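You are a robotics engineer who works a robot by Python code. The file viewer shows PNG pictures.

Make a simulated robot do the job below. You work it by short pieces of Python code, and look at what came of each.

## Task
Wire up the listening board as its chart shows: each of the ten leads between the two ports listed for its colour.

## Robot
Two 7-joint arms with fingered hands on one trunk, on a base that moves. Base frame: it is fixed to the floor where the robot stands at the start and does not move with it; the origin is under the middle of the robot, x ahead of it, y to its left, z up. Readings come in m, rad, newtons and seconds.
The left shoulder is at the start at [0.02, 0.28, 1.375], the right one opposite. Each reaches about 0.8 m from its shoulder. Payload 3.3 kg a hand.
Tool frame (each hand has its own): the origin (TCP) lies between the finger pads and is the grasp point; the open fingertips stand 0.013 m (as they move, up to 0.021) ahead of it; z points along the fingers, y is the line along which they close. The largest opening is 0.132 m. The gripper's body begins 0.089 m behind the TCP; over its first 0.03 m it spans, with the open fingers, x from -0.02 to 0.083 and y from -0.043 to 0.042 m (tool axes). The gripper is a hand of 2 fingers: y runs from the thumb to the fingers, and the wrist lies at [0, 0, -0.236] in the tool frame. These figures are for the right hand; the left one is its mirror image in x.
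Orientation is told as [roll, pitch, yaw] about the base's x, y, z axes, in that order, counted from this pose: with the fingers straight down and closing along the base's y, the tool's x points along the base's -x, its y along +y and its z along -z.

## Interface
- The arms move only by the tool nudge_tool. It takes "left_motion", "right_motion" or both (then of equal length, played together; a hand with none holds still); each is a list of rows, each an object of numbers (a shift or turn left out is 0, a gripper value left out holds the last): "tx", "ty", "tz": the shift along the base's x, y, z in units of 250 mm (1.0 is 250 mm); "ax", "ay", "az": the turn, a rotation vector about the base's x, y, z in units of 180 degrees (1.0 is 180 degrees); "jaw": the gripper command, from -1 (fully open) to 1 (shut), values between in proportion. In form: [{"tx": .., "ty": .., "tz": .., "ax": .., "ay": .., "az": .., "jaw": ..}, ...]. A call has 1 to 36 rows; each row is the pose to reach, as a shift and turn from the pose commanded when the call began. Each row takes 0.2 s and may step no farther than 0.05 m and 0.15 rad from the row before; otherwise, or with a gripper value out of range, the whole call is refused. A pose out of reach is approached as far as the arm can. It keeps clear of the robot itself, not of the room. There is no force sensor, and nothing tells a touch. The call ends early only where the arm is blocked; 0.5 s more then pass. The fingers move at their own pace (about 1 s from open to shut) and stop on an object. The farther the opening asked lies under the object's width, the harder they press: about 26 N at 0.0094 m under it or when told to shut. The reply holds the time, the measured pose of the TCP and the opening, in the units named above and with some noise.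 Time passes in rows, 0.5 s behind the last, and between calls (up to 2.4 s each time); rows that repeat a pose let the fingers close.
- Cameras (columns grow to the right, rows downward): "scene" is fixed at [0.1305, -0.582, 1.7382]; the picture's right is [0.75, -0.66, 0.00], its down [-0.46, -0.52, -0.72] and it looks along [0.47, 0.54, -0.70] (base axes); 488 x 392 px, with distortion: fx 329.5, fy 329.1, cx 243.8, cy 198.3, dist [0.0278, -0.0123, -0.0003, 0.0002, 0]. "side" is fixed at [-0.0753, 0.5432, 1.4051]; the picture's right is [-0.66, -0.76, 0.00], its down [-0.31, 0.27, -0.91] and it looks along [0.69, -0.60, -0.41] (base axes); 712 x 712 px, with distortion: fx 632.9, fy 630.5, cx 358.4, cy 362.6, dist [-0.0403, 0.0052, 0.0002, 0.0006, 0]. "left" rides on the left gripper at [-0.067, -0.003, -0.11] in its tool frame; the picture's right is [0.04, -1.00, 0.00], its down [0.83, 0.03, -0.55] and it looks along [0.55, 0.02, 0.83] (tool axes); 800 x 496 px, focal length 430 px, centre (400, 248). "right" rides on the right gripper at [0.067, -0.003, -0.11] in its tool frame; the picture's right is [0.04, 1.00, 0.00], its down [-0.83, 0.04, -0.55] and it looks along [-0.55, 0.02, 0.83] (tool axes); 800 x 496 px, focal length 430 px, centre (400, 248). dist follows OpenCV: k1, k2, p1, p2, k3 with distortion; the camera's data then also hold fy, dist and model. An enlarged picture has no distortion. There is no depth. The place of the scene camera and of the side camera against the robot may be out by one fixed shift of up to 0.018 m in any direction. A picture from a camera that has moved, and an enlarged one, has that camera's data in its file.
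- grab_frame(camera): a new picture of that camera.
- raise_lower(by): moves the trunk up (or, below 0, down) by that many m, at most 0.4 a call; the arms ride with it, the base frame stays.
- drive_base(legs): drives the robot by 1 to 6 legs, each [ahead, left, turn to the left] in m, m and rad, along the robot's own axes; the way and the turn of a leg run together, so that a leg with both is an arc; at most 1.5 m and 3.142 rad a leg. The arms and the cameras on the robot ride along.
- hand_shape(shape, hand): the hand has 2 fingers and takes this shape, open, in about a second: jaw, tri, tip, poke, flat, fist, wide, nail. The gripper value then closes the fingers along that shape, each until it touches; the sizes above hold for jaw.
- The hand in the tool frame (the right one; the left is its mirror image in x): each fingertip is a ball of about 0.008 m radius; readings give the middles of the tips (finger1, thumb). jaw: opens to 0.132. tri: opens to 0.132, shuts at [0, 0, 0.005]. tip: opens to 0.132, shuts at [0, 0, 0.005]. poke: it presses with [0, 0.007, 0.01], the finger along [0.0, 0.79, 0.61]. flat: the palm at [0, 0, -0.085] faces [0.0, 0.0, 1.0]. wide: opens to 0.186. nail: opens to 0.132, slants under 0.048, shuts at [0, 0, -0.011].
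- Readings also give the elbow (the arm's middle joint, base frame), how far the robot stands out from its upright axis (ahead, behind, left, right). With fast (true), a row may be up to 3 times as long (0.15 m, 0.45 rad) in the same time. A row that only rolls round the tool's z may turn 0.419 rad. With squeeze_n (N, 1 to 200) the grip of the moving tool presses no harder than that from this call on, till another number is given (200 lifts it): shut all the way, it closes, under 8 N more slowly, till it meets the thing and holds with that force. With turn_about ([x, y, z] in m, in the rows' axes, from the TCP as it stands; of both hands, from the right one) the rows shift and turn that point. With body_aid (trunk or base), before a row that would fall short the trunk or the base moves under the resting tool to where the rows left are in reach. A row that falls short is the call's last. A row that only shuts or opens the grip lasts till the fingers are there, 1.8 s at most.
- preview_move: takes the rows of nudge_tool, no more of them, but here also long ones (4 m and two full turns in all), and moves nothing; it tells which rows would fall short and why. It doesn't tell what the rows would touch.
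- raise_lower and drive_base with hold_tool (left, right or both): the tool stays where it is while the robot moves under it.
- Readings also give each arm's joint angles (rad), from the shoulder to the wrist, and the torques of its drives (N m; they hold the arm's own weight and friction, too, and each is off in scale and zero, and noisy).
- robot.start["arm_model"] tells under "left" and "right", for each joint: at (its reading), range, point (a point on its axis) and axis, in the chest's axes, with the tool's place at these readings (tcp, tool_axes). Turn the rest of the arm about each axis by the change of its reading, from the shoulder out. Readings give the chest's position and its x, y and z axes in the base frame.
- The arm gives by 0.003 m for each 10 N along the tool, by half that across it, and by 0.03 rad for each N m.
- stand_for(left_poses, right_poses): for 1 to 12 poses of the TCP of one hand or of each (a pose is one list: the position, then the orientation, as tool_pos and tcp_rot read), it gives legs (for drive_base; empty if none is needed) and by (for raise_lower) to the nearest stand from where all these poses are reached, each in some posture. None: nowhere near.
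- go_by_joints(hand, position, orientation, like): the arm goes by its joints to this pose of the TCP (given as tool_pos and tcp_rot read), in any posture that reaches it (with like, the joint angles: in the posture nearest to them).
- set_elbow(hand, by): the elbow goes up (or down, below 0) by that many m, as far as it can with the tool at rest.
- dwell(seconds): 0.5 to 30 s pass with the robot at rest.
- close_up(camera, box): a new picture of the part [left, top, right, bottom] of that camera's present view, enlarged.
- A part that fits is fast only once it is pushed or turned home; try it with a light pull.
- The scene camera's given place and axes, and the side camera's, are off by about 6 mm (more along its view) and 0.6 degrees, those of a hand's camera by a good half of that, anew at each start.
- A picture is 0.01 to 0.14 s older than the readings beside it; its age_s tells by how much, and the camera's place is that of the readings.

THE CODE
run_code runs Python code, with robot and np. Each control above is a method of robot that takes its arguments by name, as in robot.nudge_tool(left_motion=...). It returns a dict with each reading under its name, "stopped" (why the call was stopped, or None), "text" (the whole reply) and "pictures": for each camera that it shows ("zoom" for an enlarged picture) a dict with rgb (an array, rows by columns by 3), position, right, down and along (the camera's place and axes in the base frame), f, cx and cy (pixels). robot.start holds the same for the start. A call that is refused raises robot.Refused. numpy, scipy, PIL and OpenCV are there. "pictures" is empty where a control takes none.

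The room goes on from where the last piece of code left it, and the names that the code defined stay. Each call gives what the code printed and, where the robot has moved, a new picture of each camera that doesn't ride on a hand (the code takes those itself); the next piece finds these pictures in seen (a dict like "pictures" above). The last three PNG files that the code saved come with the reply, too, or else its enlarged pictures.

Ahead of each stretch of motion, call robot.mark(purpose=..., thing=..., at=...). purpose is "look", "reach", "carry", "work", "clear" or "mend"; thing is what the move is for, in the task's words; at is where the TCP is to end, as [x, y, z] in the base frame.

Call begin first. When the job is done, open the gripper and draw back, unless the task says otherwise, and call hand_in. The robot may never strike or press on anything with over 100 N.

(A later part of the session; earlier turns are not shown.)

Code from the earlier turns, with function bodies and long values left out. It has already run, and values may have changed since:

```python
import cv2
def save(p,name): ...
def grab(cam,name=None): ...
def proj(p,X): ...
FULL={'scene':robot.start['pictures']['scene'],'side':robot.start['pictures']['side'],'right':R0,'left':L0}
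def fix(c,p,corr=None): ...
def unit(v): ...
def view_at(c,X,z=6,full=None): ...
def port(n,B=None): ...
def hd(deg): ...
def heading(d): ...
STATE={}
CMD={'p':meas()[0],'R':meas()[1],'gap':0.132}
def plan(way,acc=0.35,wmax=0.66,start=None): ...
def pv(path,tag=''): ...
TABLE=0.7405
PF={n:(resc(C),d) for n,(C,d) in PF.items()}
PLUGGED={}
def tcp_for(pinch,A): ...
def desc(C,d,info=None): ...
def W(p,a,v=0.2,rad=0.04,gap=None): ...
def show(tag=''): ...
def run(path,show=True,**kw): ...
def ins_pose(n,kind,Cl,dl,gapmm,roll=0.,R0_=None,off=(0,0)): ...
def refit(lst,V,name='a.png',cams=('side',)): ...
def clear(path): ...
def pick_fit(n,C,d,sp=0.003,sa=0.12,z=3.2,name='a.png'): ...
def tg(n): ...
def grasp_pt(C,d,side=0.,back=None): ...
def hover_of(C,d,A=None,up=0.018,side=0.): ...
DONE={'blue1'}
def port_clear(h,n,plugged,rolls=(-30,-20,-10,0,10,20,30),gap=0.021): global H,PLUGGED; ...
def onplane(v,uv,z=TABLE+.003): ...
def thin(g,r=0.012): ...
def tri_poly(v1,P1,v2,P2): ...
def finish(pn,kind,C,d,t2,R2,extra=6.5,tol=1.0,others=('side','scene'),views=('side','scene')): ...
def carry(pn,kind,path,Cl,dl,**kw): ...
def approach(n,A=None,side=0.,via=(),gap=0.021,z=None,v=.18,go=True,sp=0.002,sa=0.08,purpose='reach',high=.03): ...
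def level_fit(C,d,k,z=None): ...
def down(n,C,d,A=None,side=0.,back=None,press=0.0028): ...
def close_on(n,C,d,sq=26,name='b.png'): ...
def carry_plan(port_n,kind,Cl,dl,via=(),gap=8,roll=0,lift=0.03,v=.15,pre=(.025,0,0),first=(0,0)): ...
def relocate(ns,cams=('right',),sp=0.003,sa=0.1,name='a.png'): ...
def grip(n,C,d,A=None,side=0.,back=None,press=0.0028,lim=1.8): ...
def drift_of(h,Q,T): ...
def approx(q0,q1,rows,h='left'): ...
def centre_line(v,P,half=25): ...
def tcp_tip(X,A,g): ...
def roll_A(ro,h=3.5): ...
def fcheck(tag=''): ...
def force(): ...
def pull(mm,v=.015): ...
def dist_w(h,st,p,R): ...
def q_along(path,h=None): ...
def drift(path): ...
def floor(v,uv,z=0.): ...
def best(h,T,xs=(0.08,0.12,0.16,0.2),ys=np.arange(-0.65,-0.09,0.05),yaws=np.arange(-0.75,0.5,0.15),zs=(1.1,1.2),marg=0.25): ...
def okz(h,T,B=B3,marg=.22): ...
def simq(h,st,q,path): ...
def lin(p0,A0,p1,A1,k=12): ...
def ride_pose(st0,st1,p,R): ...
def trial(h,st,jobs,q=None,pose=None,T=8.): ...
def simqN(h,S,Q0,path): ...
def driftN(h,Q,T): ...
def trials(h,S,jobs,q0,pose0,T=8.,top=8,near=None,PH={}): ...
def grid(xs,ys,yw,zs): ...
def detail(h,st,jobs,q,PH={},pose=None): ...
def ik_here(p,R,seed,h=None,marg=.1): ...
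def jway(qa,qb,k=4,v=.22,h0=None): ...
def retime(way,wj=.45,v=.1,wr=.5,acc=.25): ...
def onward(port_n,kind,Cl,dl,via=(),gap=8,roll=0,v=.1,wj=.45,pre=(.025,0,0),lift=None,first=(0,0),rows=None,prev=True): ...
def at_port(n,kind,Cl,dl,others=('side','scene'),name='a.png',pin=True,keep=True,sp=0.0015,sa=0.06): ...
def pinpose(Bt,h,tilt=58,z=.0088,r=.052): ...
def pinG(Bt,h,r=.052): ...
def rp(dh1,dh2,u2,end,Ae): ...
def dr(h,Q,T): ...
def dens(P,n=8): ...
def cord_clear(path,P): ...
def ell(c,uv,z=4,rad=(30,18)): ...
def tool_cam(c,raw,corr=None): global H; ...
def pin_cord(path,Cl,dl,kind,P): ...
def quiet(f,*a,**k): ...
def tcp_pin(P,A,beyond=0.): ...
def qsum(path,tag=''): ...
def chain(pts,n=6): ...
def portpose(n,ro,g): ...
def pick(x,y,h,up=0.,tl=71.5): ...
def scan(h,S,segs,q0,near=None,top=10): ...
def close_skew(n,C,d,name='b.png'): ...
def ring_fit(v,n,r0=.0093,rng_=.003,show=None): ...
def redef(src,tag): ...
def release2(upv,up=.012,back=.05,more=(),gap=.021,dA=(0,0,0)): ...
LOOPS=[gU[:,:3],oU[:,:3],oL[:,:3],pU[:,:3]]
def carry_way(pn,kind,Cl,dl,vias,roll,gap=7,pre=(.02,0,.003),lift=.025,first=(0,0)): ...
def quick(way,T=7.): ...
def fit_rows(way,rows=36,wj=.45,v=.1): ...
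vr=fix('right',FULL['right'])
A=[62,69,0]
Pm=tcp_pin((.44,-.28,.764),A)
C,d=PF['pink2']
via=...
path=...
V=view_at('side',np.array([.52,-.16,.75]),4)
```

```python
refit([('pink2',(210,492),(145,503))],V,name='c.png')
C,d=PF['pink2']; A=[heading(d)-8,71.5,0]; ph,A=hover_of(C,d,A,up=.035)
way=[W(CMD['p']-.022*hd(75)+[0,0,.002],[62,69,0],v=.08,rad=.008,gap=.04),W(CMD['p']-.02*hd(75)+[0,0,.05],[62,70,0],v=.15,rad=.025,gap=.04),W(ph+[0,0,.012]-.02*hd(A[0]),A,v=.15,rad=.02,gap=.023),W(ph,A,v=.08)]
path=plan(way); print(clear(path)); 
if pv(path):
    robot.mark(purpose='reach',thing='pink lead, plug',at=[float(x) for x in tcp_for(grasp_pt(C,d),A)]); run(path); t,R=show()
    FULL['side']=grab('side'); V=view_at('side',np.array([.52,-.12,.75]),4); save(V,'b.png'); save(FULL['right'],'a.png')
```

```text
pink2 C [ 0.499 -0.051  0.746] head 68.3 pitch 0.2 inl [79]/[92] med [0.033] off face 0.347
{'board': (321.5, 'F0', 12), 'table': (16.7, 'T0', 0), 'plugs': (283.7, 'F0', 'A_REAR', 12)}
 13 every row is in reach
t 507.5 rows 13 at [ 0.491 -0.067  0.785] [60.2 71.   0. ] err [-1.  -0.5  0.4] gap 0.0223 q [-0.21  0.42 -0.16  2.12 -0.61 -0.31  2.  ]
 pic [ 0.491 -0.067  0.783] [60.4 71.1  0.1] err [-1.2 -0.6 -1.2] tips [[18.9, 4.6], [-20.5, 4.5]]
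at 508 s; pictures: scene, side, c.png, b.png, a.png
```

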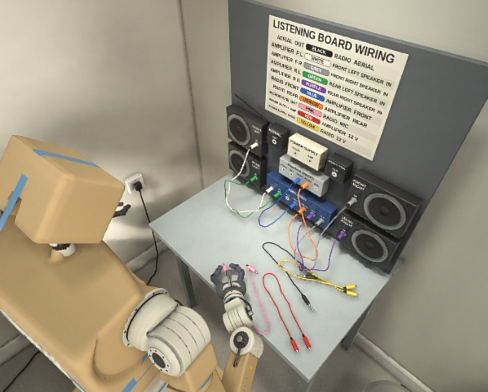

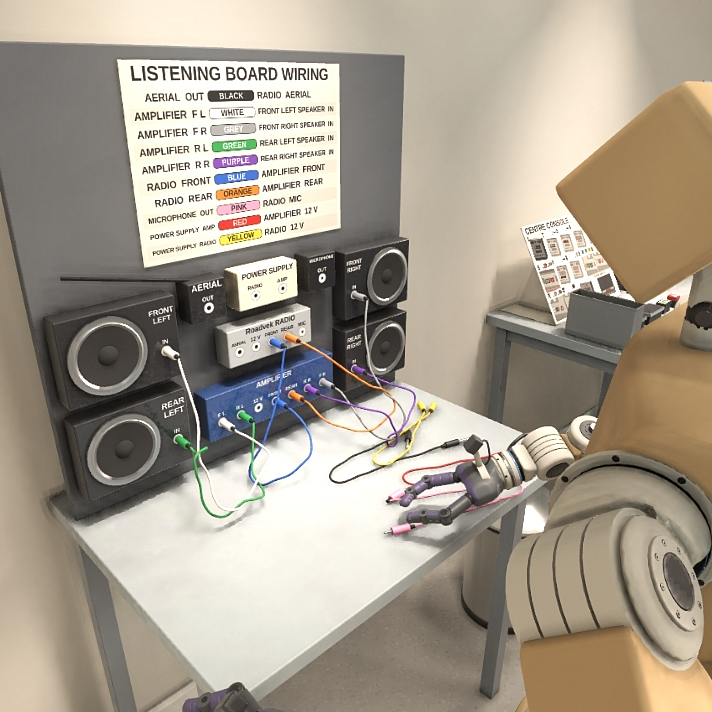

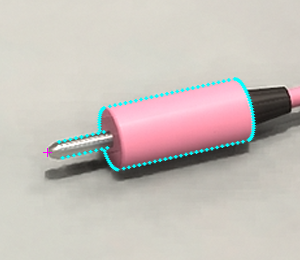

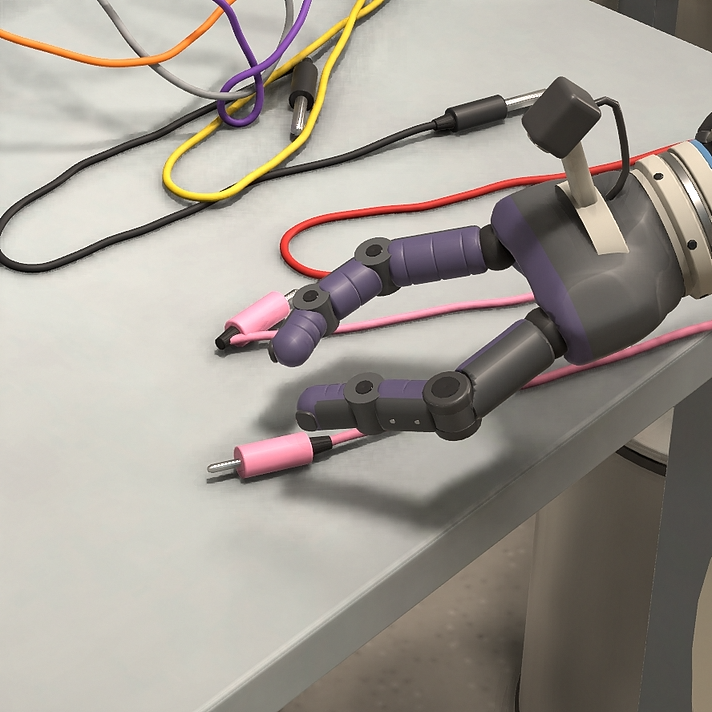

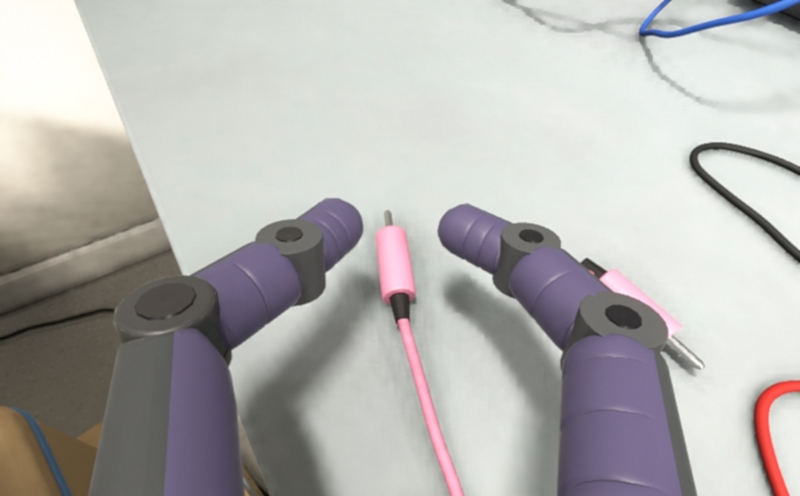

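```python
FULL['scene']=grab('scene')
C,d=PF['pink2']; C,d,info=pick_fit('pink2',C,d,sp=.002,sa=.08,z=3.0); print(desc(C,d,info))
C1,d1,up=down('pink2',C,d,A=[heading(d)-3,72,0])
```

```text
pink2 C [ 0.499 -0.052  0.746] head 68.1 pitch -0.6 inl [95]/[96] med [0.017]
C [ 0.499 -0.052  0.746] head 68.1 pitch -0.6 inl [95]/[96] med [0.017]
t 509.1 rows 6 at [ 0.494 -0.063  0.75 ] [64.7 72.4 -0. ] err [-1.  -0.4  2.7] gap 0.0224 q [-0.16  0.43 -0.19  1.92 -0.63 -0.13  1.91]
down C [ 0.498 -0.051  0.746] head 68.2 pitch -0.2 inl [106]/[107] med [0.013]
tip along -9.0 radial 18.7 up 0.8; tip along -7.2 radial 20.7 up -0.4; 
pad above axis 0.2 pad above table by pose 6.9 8.2
at 509 s; pictures: scene, side, a.png, b.png
```

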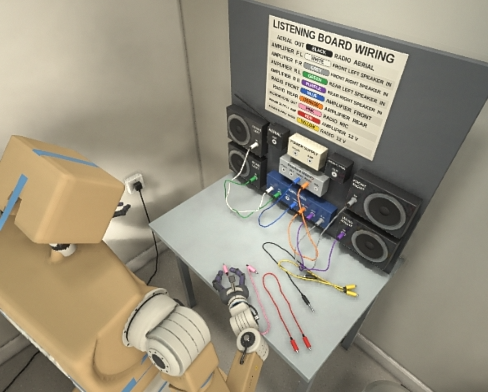

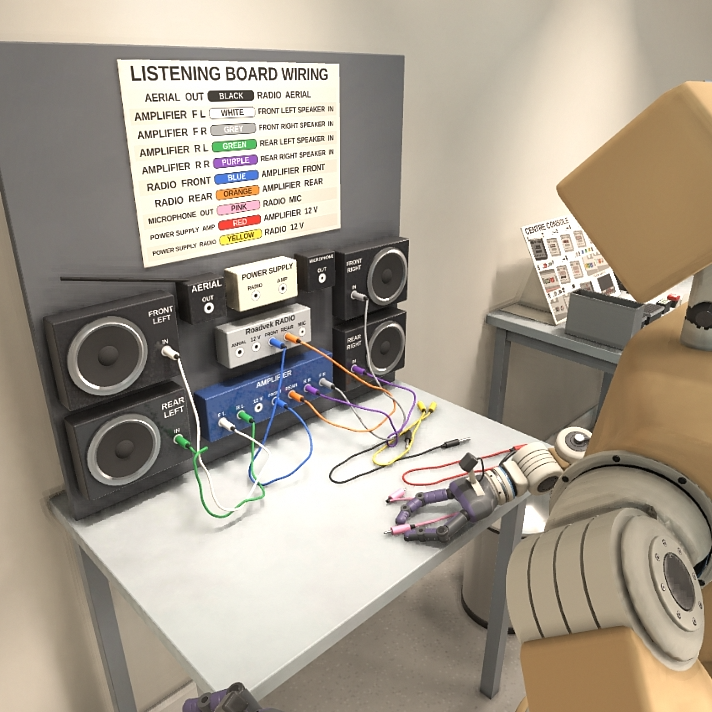

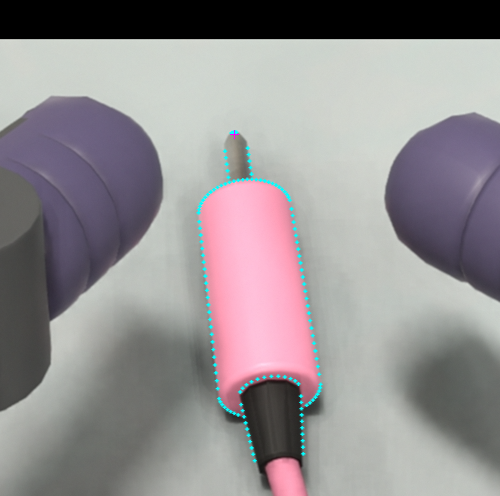

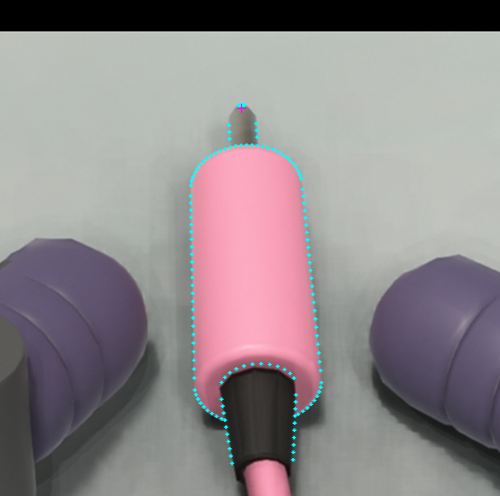

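```python
Cl,dl=close_skew('pink2',C1,d1); print(Cl*1000,dl,STATE['right_finger_gap'])
print(LOOPS.keys() if isinstance(LOOPS,dict) else type(LOOPS))
res=[]
for roll in (22,30):
  for v1 in [((.56,-.10,.87),[45,70,5]),((.56,-.10,.87),[35,70,0]),((.56,-.10,.87),[50,60,10]),((.58,-.12,.9),[40,80,10])]:
    for v2 in [((.71,-.125,.975),[15,70,roll*.8]),((.71,-.125,.975),[22,62,roll]),((.71,-.125,.975),[10,78,roll*.8])]:
        way=carry_way('R_MIC','small',Cl,dl,[v1,v2],roll,gap=7,pre=(.02,0,.003),lift=.03)
        D,mg,e,T,path=quick(way); res.append((roll,v1,v2,D,mg,e,T)); print(roll,v1[1],v2[1],np.round(D,3),round(mg,2),round(e*1000,1),round(T,1))
```

```text
t 510.0 rows 2 at [ 0.493 -0.063  0.748] [65.  72.5  0.1] err [-2.1 -0.6  1.4] gap 0.0058 q [-0.16  0.43 -0.19  1.92 -0.63 -0.13  1.91]
held C [ 0.497 -0.05   0.746] head 73.6 pitch 1.2 inl [60]/[61] med [0.017]
tip along -10.1 radial 13.4 up 1.6; tip along -5.7 radial 13.7 up 1.9; 
[ 0.535 -1.003 14.004] [ 0.315 -0.15   0.937] 0.0058
<class 'list'>
22 [45, 70, 5] [15, 70, 17.6] [0.048 0.089] 0.22 0.1 6.2
22 [45, 70, 5] [22, 62, 22] [-0.061  0.14 ] 0.03 7.1 9.4
22 [45, 70, 5] [10, 78, 17.6] [-0.065  0.155] 0.22 0.2 6.1
22 [35, 70, 0] [15, 70, 17.6] [0.043 0.118] 0.17 0.2 6.7
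22 [35, 70, 0] [22, 62, 22] [-0.089  0.198] 0.03 6.1 10.1
22 [35, 70, 0] [10, 78, 17.6] [-0.053  0.166] 0.11 0.2 5.8
22 [50, 60, 10] [15, 70, 17.6] [-0.124  0.175] 0.03 3.3 9.1
22 [50, 60, 10] [22, 62, 22] [-0.132  0.15 ] 0.03 14.9 9.3
22 [50, 60, 10] [10, 78, 17.6] [-0.163  0.229] 0.03 0.3 8.1
22 [40, 80, 10] [15, 70, 17.6] [0.045 0.1  ] 0.23 0.1 6.6
22 [40, 80, 10] [22, 62, 22] [-0.039  0.15 ] 0.03 1.0 10.0
22 [40, 80, 10] [10, 78, 17.6] [-0.06   0.154] 0.16 0.2 6.3
30 [45, 70, 5] [15, 70, 24.0] [0.044 0.089] 0.12 0.2 5.9
30 [45, 70, 5] [22, 62, 30] [-0.098  0.158] 0.03 9.9 9.6
30 [45, 70, 5] [10, 78, 24.0] [-0.064  0.148] 0.22 0.2 5.9
30 [35, 70, 0] [15, 70, 24.0] [0.043 0.114] 0.17 0.2 6.4
30 [35, 70, 0] [22, 62, 30] [-0.12   0.214] 0.03 9.1 10.3
30 [35, 70, 0] [10, 78, 24.0] [-0.049  0.159] 0.16 0.1 5.7
30 [50, 60, 10] [15, 70, 24.0] [-0.139  0.177] 0.03 4.7 8.8
30 [50, 60, 10] [22, 62, 30] [-0.172  0.162] 0.03 17.8 9.4
30 [50, 60, 10] [10, 78, 24.0] [-0.179  0.231] 0.03 0.3 8.2
30 [40, 80, 10] [15, 70, 24.0] [0.047 0.093] 0.23 0.2 6.3
30 [40, 80, 10] [22, 62, 30] [-0.076  0.163] 0.03 3.8 10.0
30 [40, 80, 10] [10, 78, 24.0] [-0.06   0.147] 0.2 0.2 6.0
at 510 s; pictures: scene, side, b.png
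```

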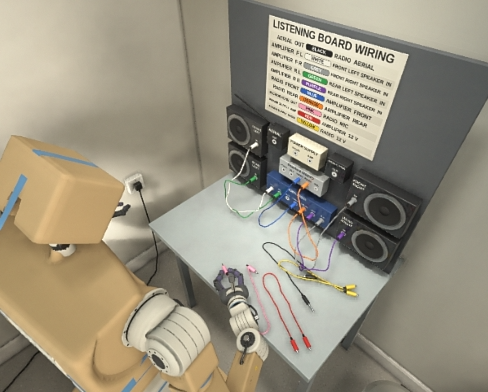

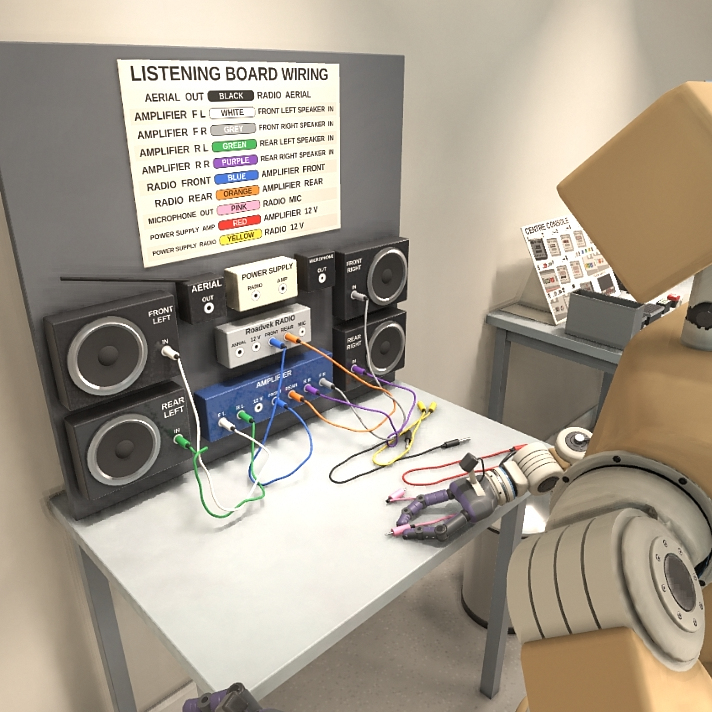

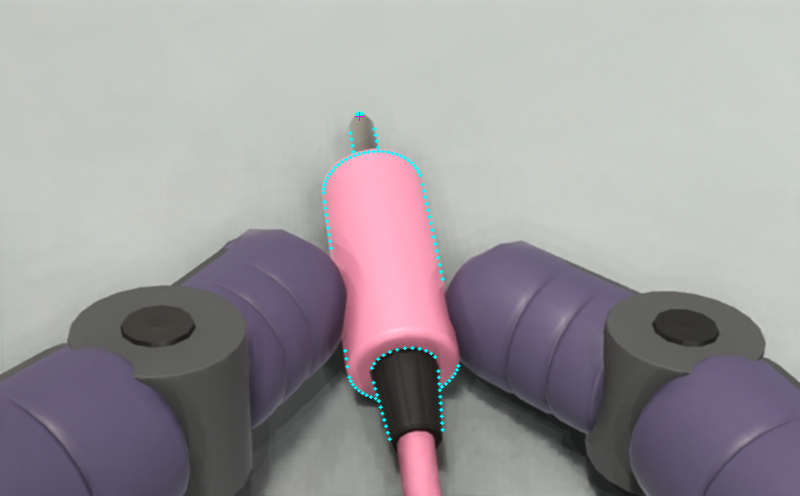

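```python
for c in ('side','scene'): FULL[c]=grab(c)
X=np.array([.76,-.17,.89]); V1=view_at('side',X,4); V2=view_at('scene',X,4); 
im1=np.ascontiguousarray(V1['rgb']).copy(); im2=np.ascontiguousarray(V2['rgb']).copy()
for L in LOOPS:
    for V_,im in ((V1,im1),(V2,im2)):
        for q in proj(V_,np.array(L)[:,:3]): cv2.circle(im,(int(q[0]),int(q[1])),3,(255,0,0),-1)
save(im1,'a.png'); save(cv2.resize(im2,None,fx=2,fy=2,interpolation=cv2.INTER_CUBIC),'b.png'); print([np.array(L).round(3).tolist() for L in LOOPS])
```

```text
[[[0.819, -0.261, 1.007], [0.797, -0.252, 0.971], [0.773, -0.244, 0.936], [0.745, -0.234, 0.9], [0.712, -0.225, 0.872], [0.676, -0.217, 0.851], [0.652, -0.214, 0.83], [0.647, -0.209, 0.797]], [[0.807, -0.09, 0.965], [0.777, -0.108, 0.948], [0.746, -0.139, 0.92], [0.716, -0.167, 0.891], [0.692, -0.192, 0.869], [0.674, -0.212, 0.857], [0.66, -0.22, 0.84], [0.652, -0.218, 0.829]], [[0.811, -0.093, 0.842], [0.774, -0.095, 0.83], [0.737, -0.107, 0.813], [0.705, -0.128, 0.802], [0.678, -0.155, 0.802], [0.661, -0.185, 0.814], [0.657, -0.206, 0.818]], [[0.812, -0.132, 0.843], [0.767, -0.137, 0.837], [0.727, -0.14, 0.824], [0.69, -0.144, 0.809], [0.664, -0.164, 0.795], [0.643, -0.197, 0.784], [0.646, -0.215, 0.776]]]
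at 510 s; pictures: a.png, b.png
```

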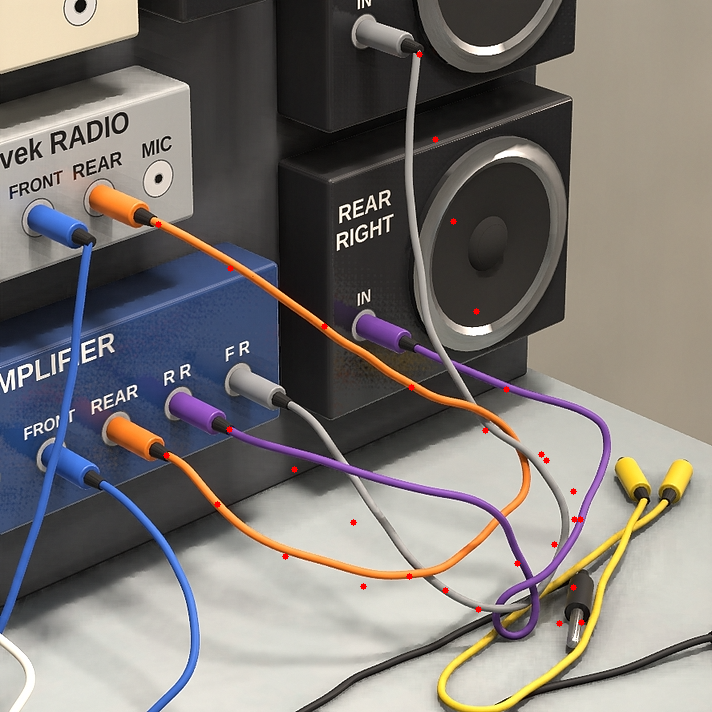

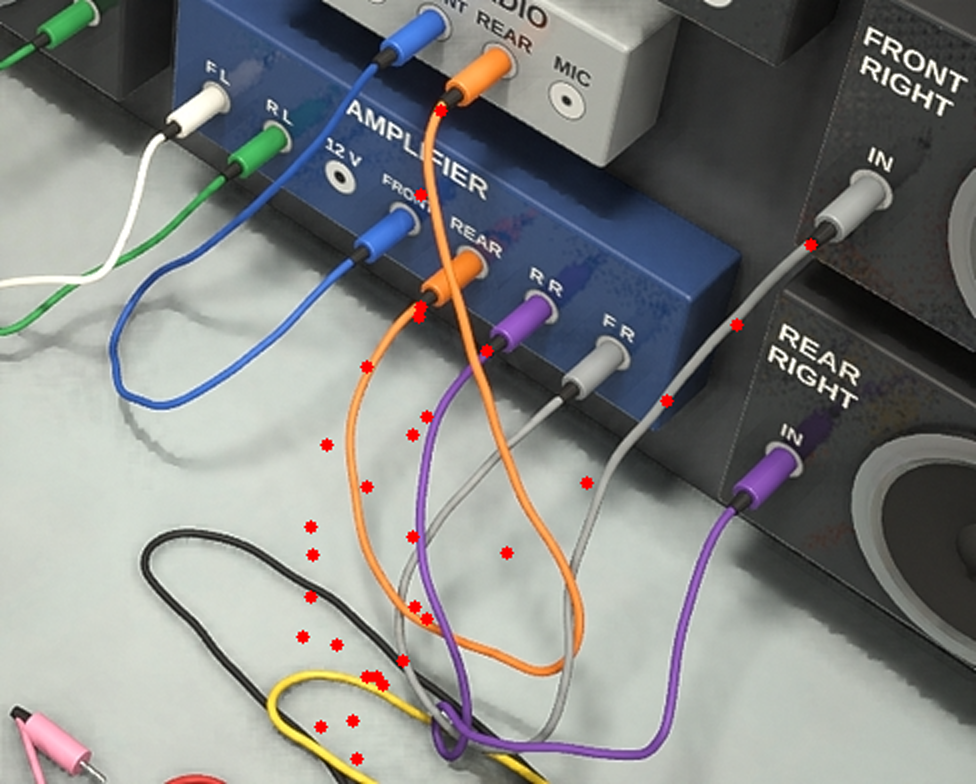

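```python
or_s=[(155,222),(230,263),(325,328),(380,370),(430,395),(470,402),(505,425),(525,460),(525,490),(500,520),(460,560),(410,576),(330,565),(260,540),(210,495),(168,457)]
or_c=np.array([(441,108),(428,160),(440,240),(463,320),(488,400),(512,480),(545,540),(572,590),(580,640),(545,670)])/2
gr_s=[(417,53),(410,130),(408,220),(425,310),(455,380),(490,425),(535,460),(562,500),(562,560),(530,605)]
gr_c=np.array([(811,245),(770,285),(720,340),(665,410),(620,455),(592,520),(572,590),(568,670),(555,725)])/2
pu_s=[(412,347),(460,372),(520,392),(580,408),(607,440),(595,500),(575,545),(540,580),(500,598),(505,635)]
pu_c=np.array([(735,508),(705,550),(685,630),(672,710),(650,752),(580,748),(500,745),(450,715)])/2
pu2_s=[(230,430),(300,455),(380,480),(460,495),(500,510),(520,550),(533,600)]
pu2_c=np.array([(487,352),(448,400),(425,470),(422,550),(440,620),(463,680),(465,730)])/2
LO=tri_poly(V1,or_s[:10],V2,or_c); LG=tri_poly(V1,gr_s,V2,gr_c); LP=tri_poly(V1,pu_s,V2,pu_c); LP2=tri_poly(V1,pu2_s,V2,pu2_c)
for L in (LO,LG,LP,LP2): print(L.round(3))
dl0=unit(np.array([.33,0,.94])); Cl0=np.array([Cl[0],-.0008,Cl[2]])
for roll in (15,20,25,30):
    way=carry_way('R_MIC','small',Cl0,dl0,[((.56,-.10,.87),[45,70,5]),((.71,-.125,.985),[11,76,roll*.8])],roll,gap=7,pre=(.02,0,.003),lift=.03)
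    path=fit_rows(way); pe,Re=ins_pose('R_MIC','small',Cl0,dl0,-14,R0_=path[-1][1]); full=path+[(pe,Re,.013),(pe,Re,.021)]
    print(roll,len(path),drift(path),clear(full[2:]),cord_clear(full,LO[:,:3]),cord_clear(full,LG[:,:3]))
```

```text
[[ 0.807 -0.089  0.966  0.   ]
 [ 0.788 -0.101  0.956  0.   ]
 [ 0.773 -0.124  0.936  0.   ]
 [ 0.764 -0.149  0.913  0.   ]
 [ 0.756 -0.173  0.888  0.   ]
 [ 0.746 -0.199  0.868  0.   ]
 [ 0.74  -0.224  0.856  0.   ]
 [ 0.739 -0.243  0.841  0.   ]
 [ 0.734 -0.254  0.823  0.   ]
 [ 0.722 -0.249  0.806  0.   ]]
[[ 0.82  -0.26   1.006  0.   ]
 [ 0.814 -0.252  0.981  0.   ]
 [ 0.805 -0.243  0.948  0.   ]
 [ 0.791 -0.235  0.91   0.   ]
 [ 0.774 -0.229  0.888  0.   ]
 [ 0.759 -0.232  0.861  0.   ]
 [ 0.741 -0.241  0.837  0.   ]
 [ 0.723 -0.258  0.816  0.   ]
 [ 0.711 -0.265  0.794  0.   ]]
[[ 0.822 -0.262  0.844  0.   ]
 [ 0.797 -0.266  0.841  0.   ]
 [ 0.763 -0.284  0.833  0.   ]
 [ 0.733 -0.303  0.825  0.   ]
 [ 0.721 -0.305  0.81   0.   ]
 [ 0.704 -0.283  0.805  0.   ]
 [ 0.722 -0.236  0.735  0.   ]
 [ 0.669 -0.241  0.815  0.   ]]
[[ 0.811 -0.132  0.843  0.   ]
 [ 0.777 -0.139  0.843  0.   ]
 [ 0.743 -0.157  0.838  0.   ]
 [ 0.714 -0.183  0.831  0.   ]
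 [ 0.7   -0.207  0.819  0.   ]
 [ 0.701 -0.224  0.792  0.   ]
 [ 0.698 -0.231  0.765  0.   ]]
15 32 (-0.059, 0.145, array([ 0.69,  0.02, -0.29,  1.62,  0.48, -1.01,  1.73])) {'board': (15.4, 'T0', 30), 'table': (37.2, 'F0', 0), 'plugs': (4.2, 'T0', 'R_REAR', 31)} (8.3, 'T0', 33, [0.807, -0.089, 0.966]) (59.6, 'F1', 33, [0.805, -0.243, 0.948])
20 31 (-0.055, 0.14, array([ 0.68,  0.03, -0.25,  1.64,  0.38, -1.  ,  1.87])) {'board': (15.4, 'T0', 29), 'table': (37.0, 'F0', 0), 'plugs': (6.1, 'T0', 'R_REAR', 30)} (10.6, 'T0', 32, [0.807, -0.089, 0.966]) (58.2, 'F1', 32, [0.805, -0.243, 0.948])
25 30 (-0.051, 0.136, array([ 0.66,  0.04, -0.21,  1.65,  0.29, -0.99,  2.  ])) {'board': (15.4, 'T0', 28), 'table': (36.9, 'F0', 0), 'plugs': (7.8, 'T0', 'R_REAR', 29)} (12.9, 'T0', 29, [0.798, -0.095, 0.961]) (57.1, 'F1', 31, [0.803, -0.242, 0.943])
30 29 (-0.048, 0.133, array([ 0.64,  0.04, -0.17,  1.66,  0.19, -0.97,  2.13])) {'board': (15.4, 'T0', 27), 'table': (37.0, 'F0', 0), 'plugs': (9.6, 'T0', 'R_REAR', 28)} (14.4, 'T0', 28, [0.798, -0.095, 0.961]) (56.5, 'F1', 30, [0.802, -0.241, 0.938])
at 510 s; pictures: none, as the robot has not moved
```

```python
roll=22
way=carry_way('R_MIC','small',Cl0,dl0,[((.56,-.10,.87),[45,70,5]),((.71,-.125,.985),[11,76,roll*.8])],roll,gap=7,pre=(.02,0,.003),lift=.03)
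path=fit_rows(way); pe,Re=ins_pose('R_MIC','small',Cl0,dl0,-21,R0_=path[-1][1])
if pv(path+[(pe,Re,0.0)]):
    C,d,t2,R2,e1=carry('R_MIC','small',path,Cl0,dl0); print(STATE['right_finger_gap'])
```

```text
31 every row is in reach
t 516.4 rows 30 at [ 0.8   -0.127  0.97 ] [ 3.2 70.8 21.8] err [-1.6  0.4  0. ] gap 0.0074 q [ 0.65 -0.02 -0.2   1.68  0.42 -1.    1.79]
ports ['A_12', 'R_AER', 'R_12', 'R_MIC'] cam shift [ 1.4 -0.8 -0.6 -1.9  3.   0.5] rms 0.4
hand only: gap 8.8 left 0.42 up 1.27 yaw 1.9 pitch 2.9 [73] [79]
joint:     gap 9.8 left 0.28 up 1.28 yaw 2.5 pitch 1.0 [54, 48, 30] [64, 64, 35] [0.049, 0.056, 0.058] | others [(132, [9.8, 1.4, 1.1]), (126, [9.8, 1.3, 1.0])]
tip along -7.1 radial 11.3 up -2.8; tip along -6.3 radial 11.9 up 5.7; 
0.0074
at 517 s; pictures: scene, side, a.png
```

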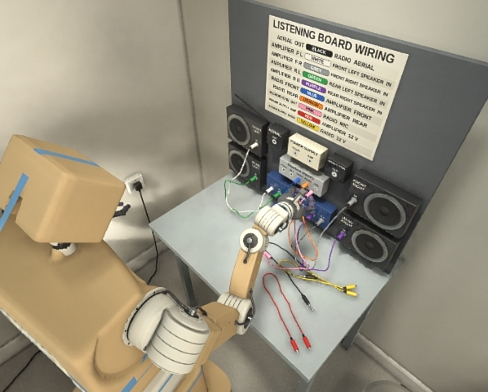

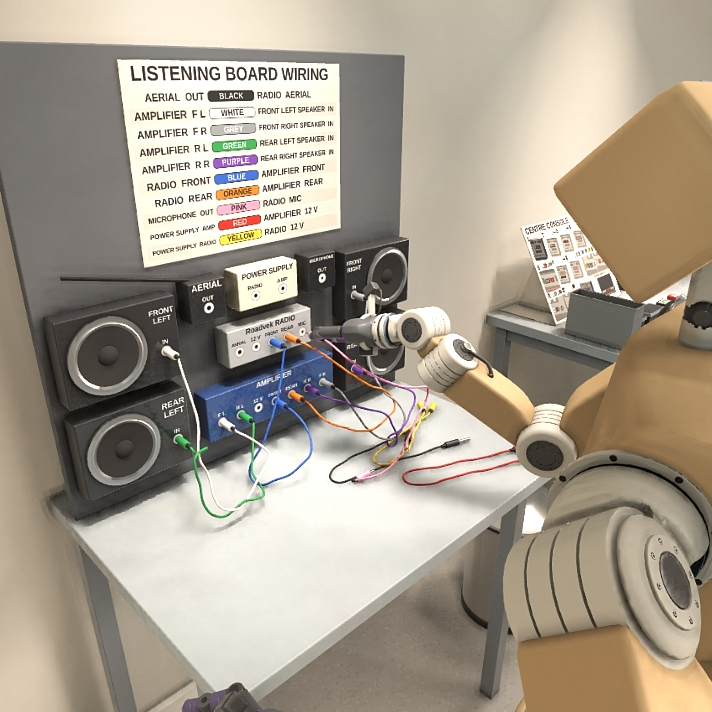

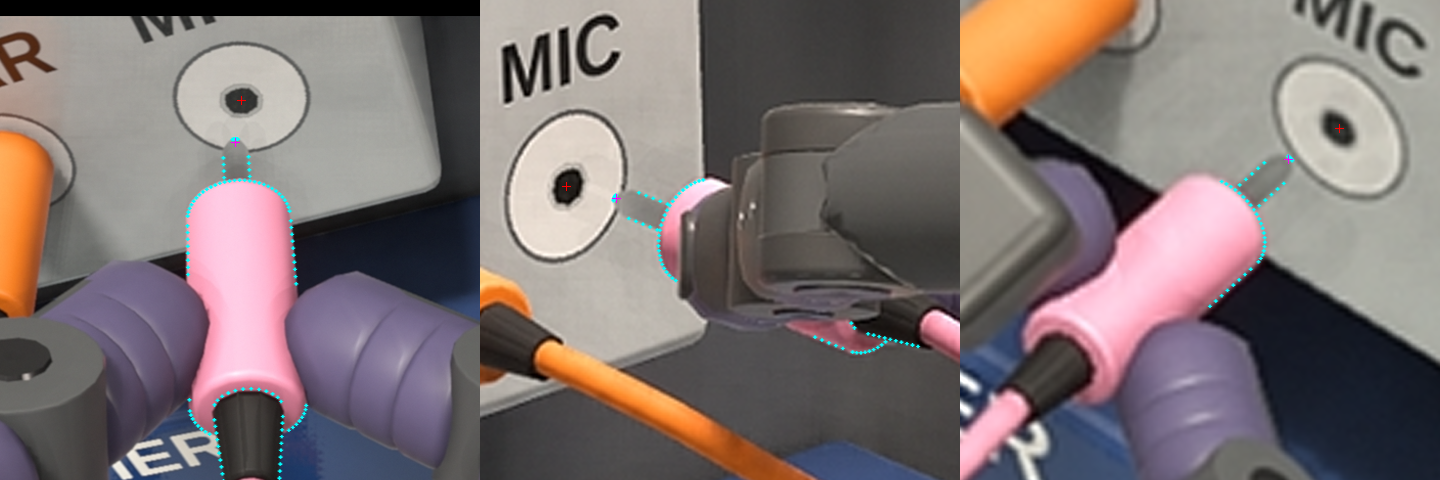

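```python
Cl,dl,ok=finish('R_MIC','small',C,d,t2,R2,extra=7); print(ok)
```

```text
{'board': (28.8, 'T0', 2), 'table': (211.5, 'F0', 2), 'plugs': (9.8, 'T0', 'R_REAR', 2)}
t 517.9 rows 3 at [ 0.807 -0.126  0.971] [ 0.6 70.1 21.7] err [-0.9 -1.1  1.3] gap 0.0074 q [ 0.7  -0.   -0.27  1.62  0.51 -1.    1.8 ]
ring [-0.09  0.41  8.93] 8.2
ports ['A_12', 'R_AER', 'R_12', 'R_MIC'] cam shift [ 1.1  0.6 -1.1 -1.5  0.7 -0.1] rms 0.4
hand only: gap 2.4 left -0.45 up 0.60 yaw 0.4 pitch -0.0 [79] [80]
joint:     gap 2.1 left -0.44 up 0.42 yaw 0.2 pitch 0.3 [65, 47, 40] [67, 52, 50] [0.03, 0.049, 0.065] | others [(148, [2.1, 0.4, 0.3]), (148, [2.1, 0.4, 0.4])]
tip along -7.1 radial 11.3 up -3.1; tip along -6.3 radial 11.9 up 5.4; 
tip changed in hand by 0.34
{'board': (5.4, 'T0', 4), 'table': (211.2, 'F0', 0), 'plugs': (5.7, 'T0', 'R_REAR', 4)}
t 519.4 rows 5 at [ 0.827 -0.123  0.969] [ 0.4 69.5 22. ] err [-4.5  0.7 -0.2] gap 0.0099 q [ 0.75 -0.03 -0.21  1.51  0.43 -0.96  1.83]
R_MIC stands out by mm [0.0, -0.9, -0.2]
 pic [ 0.825 -0.123  0.969] [ 0.5 69.6 22.1] err [-6.5 -0.1 -0.7] tips [[11.5, 4.4], [-11.3, 3.7]]
True
at 519 s; pictures: scene, side, b.png, a.png
```

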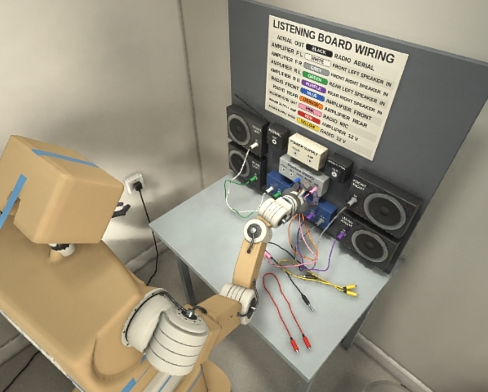

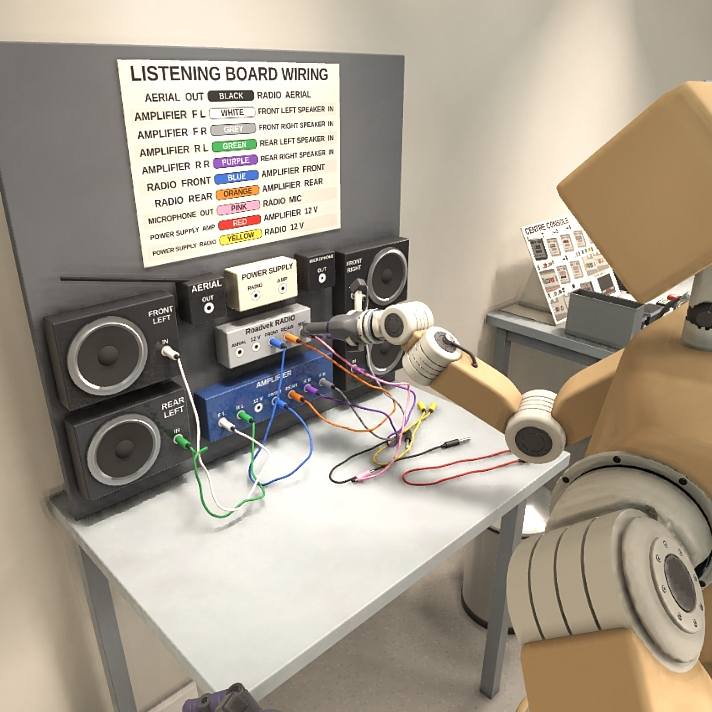

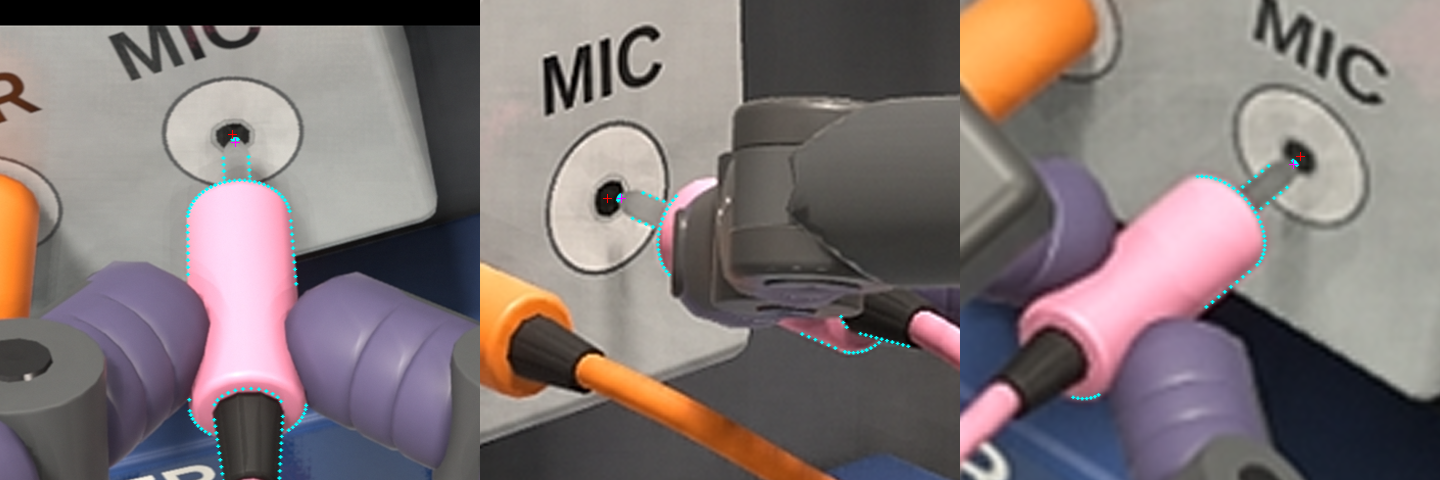

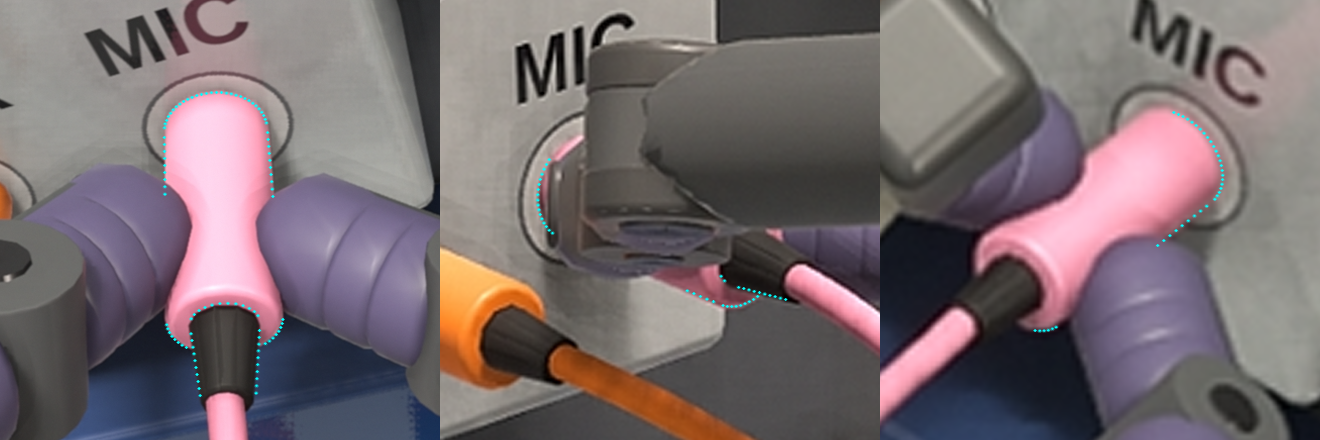

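```python
PLUGGED['R_MIC']='pink2'
for c in ('side','scene'): FULL[c]=grab(c)
X=np.array([.67,-.22,.79]); V1=view_at('side',X,3.6); V2=view_at('scene',X,3.5); save(V1,'a.png'); save(cv2.resize(np.ascontiguousarray(V2['rgb']),None,fx=2,fy=2,interpolation=cv2.INTER_CUBIC),'b.png'); print(PLUGGED,DONE)
```

```text
{'A_FRONT': 'blue', 'R_FRONT': 'blue', 'S_RL': 'green', 'A_RL': 'green', 'A_FL': 'white', 'S_FL': 'white', 'A_FR': 'grey', 'S_FR': 'grey', 'A_REAR': 'orange', 'R_REAR': 'orange', 'A_RR': 'purple', 'S_RR': 'purple', 'R_MIC': 'pink2'} {'purple2', 'blue1', 'grey2', 'orange1', 'blue2', 'purple1', 'green1', 'green2', 'grey1', 'white2', 'white1', 'orange2'}
at 519 s; pictures: a.png, b.png
```

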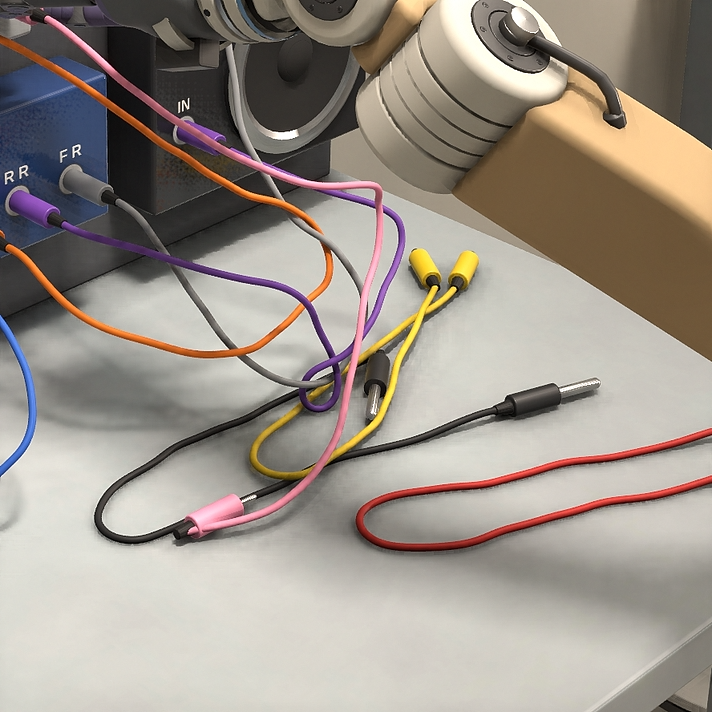

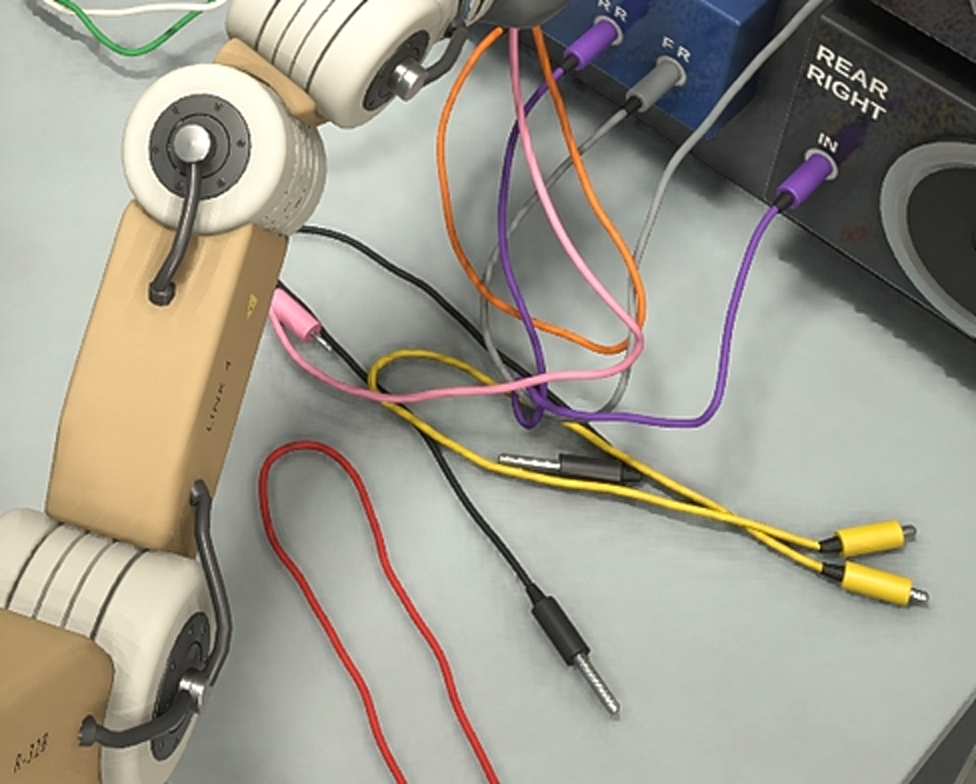

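```python
import time
refit([('pink1',(216,514),(256,496)),('black1',(531,401),(598,382)),('black2',(377,370),(373,421))],V1,name='c.png')
C,d=PF['pink1']; Va=view_at('side',C+.015*d,10); Vb=view_at('scene',C+.015*d,10); save(Va,'a.png'); save(cv2.resize(np.ascontiguousarray(Vb['rgb']),None,fx=1.6,fy=1.6,interpolation=cv2.INTER_CUBIC),'b.png')
```

```text
pink1 C [ 0.652 -0.104  0.746] head -89.7 pitch -0.2 inl [59]/[90] med [0.062] off face 0.197
black1 C [ 0.622 -0.314  0.746] head -104.0 pitch -0.2 inl [91]/[136] med [0.057] off face 0.24
black2 C [ 0.699 -0.27   0.746] head 132.1 pitch 0.1 inl [20]/[32] med [0.06] off face 0.161
at 519 s; pictures: c.png, a.png, b.png
```

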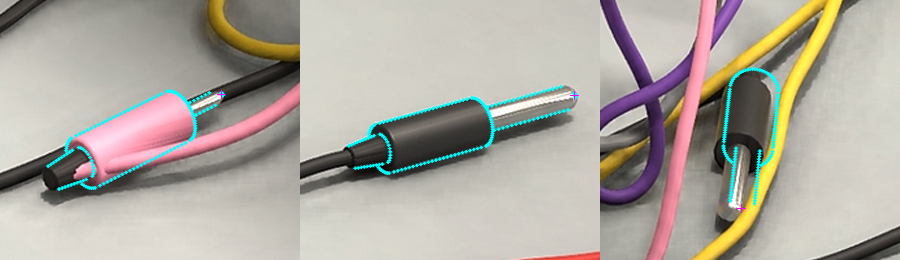

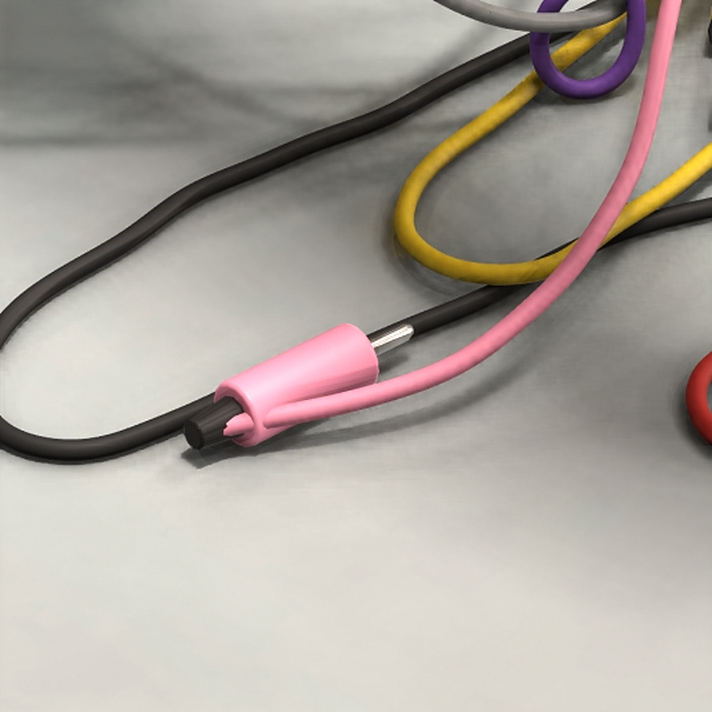

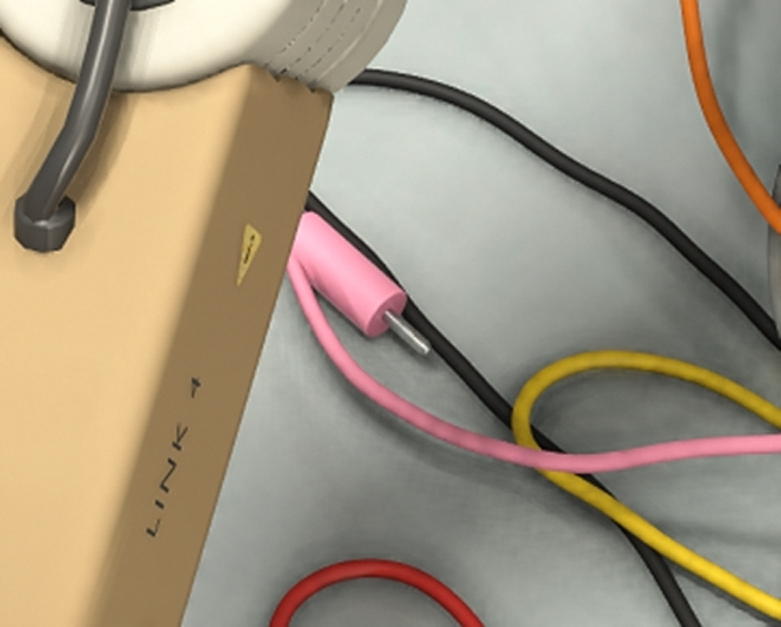

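```python
PLUGGED['R_MIC']='pink'; DONE.add('pink2')
X=np.array([.76,.07,.86]); V3=view_at('side',X,3.2); V4=view_at('scene',X,3.6); save(V3,'a.png'); save(cv2.resize(np.ascontiguousarray(V4['rgb']),None,fx=2,fy=2,interpolation=cv2.INTER_CUBIC),'b.png')
print({k:STATE[k] for k in STATE if 'left' in k or 'base' in k})
```

```text
{'left_tool_pos': [0.3557, 0.3962, 0.8201], 'left_tcp_rot': [-0.488, -1.184, 0.787], 'left_finger_gap': 0.0191, 'left_shape': 'jaw', 'left_fingertips': [[0.0002, 0.0189, 0.0061], [-0.0002, -0.0187, 0.0049]], 'left_joint angles': [-0.656, 0.668, -0.066, 2.377, 0.328, -0.483, 2.215], 'left_joint torques': [-1.5, 5.56, 3.37, 5.01, 0.51, 0.63, -0.08], 'left_elbow': [-0.12, 0.364, 0.9272], 'trunk travel left (down, up)': [-0.402, 0.359], "left joints allow a turn about the tool's z of": [5.236, -0.698], 'left hand out of reach, approached as far as the arm can': 'row 7 (row 7: joint 4 at its end (1 is at the shoulder); short by 0.006 m and 0.0 rad)'}
at 519 s; pictures: a.png, b.png
```

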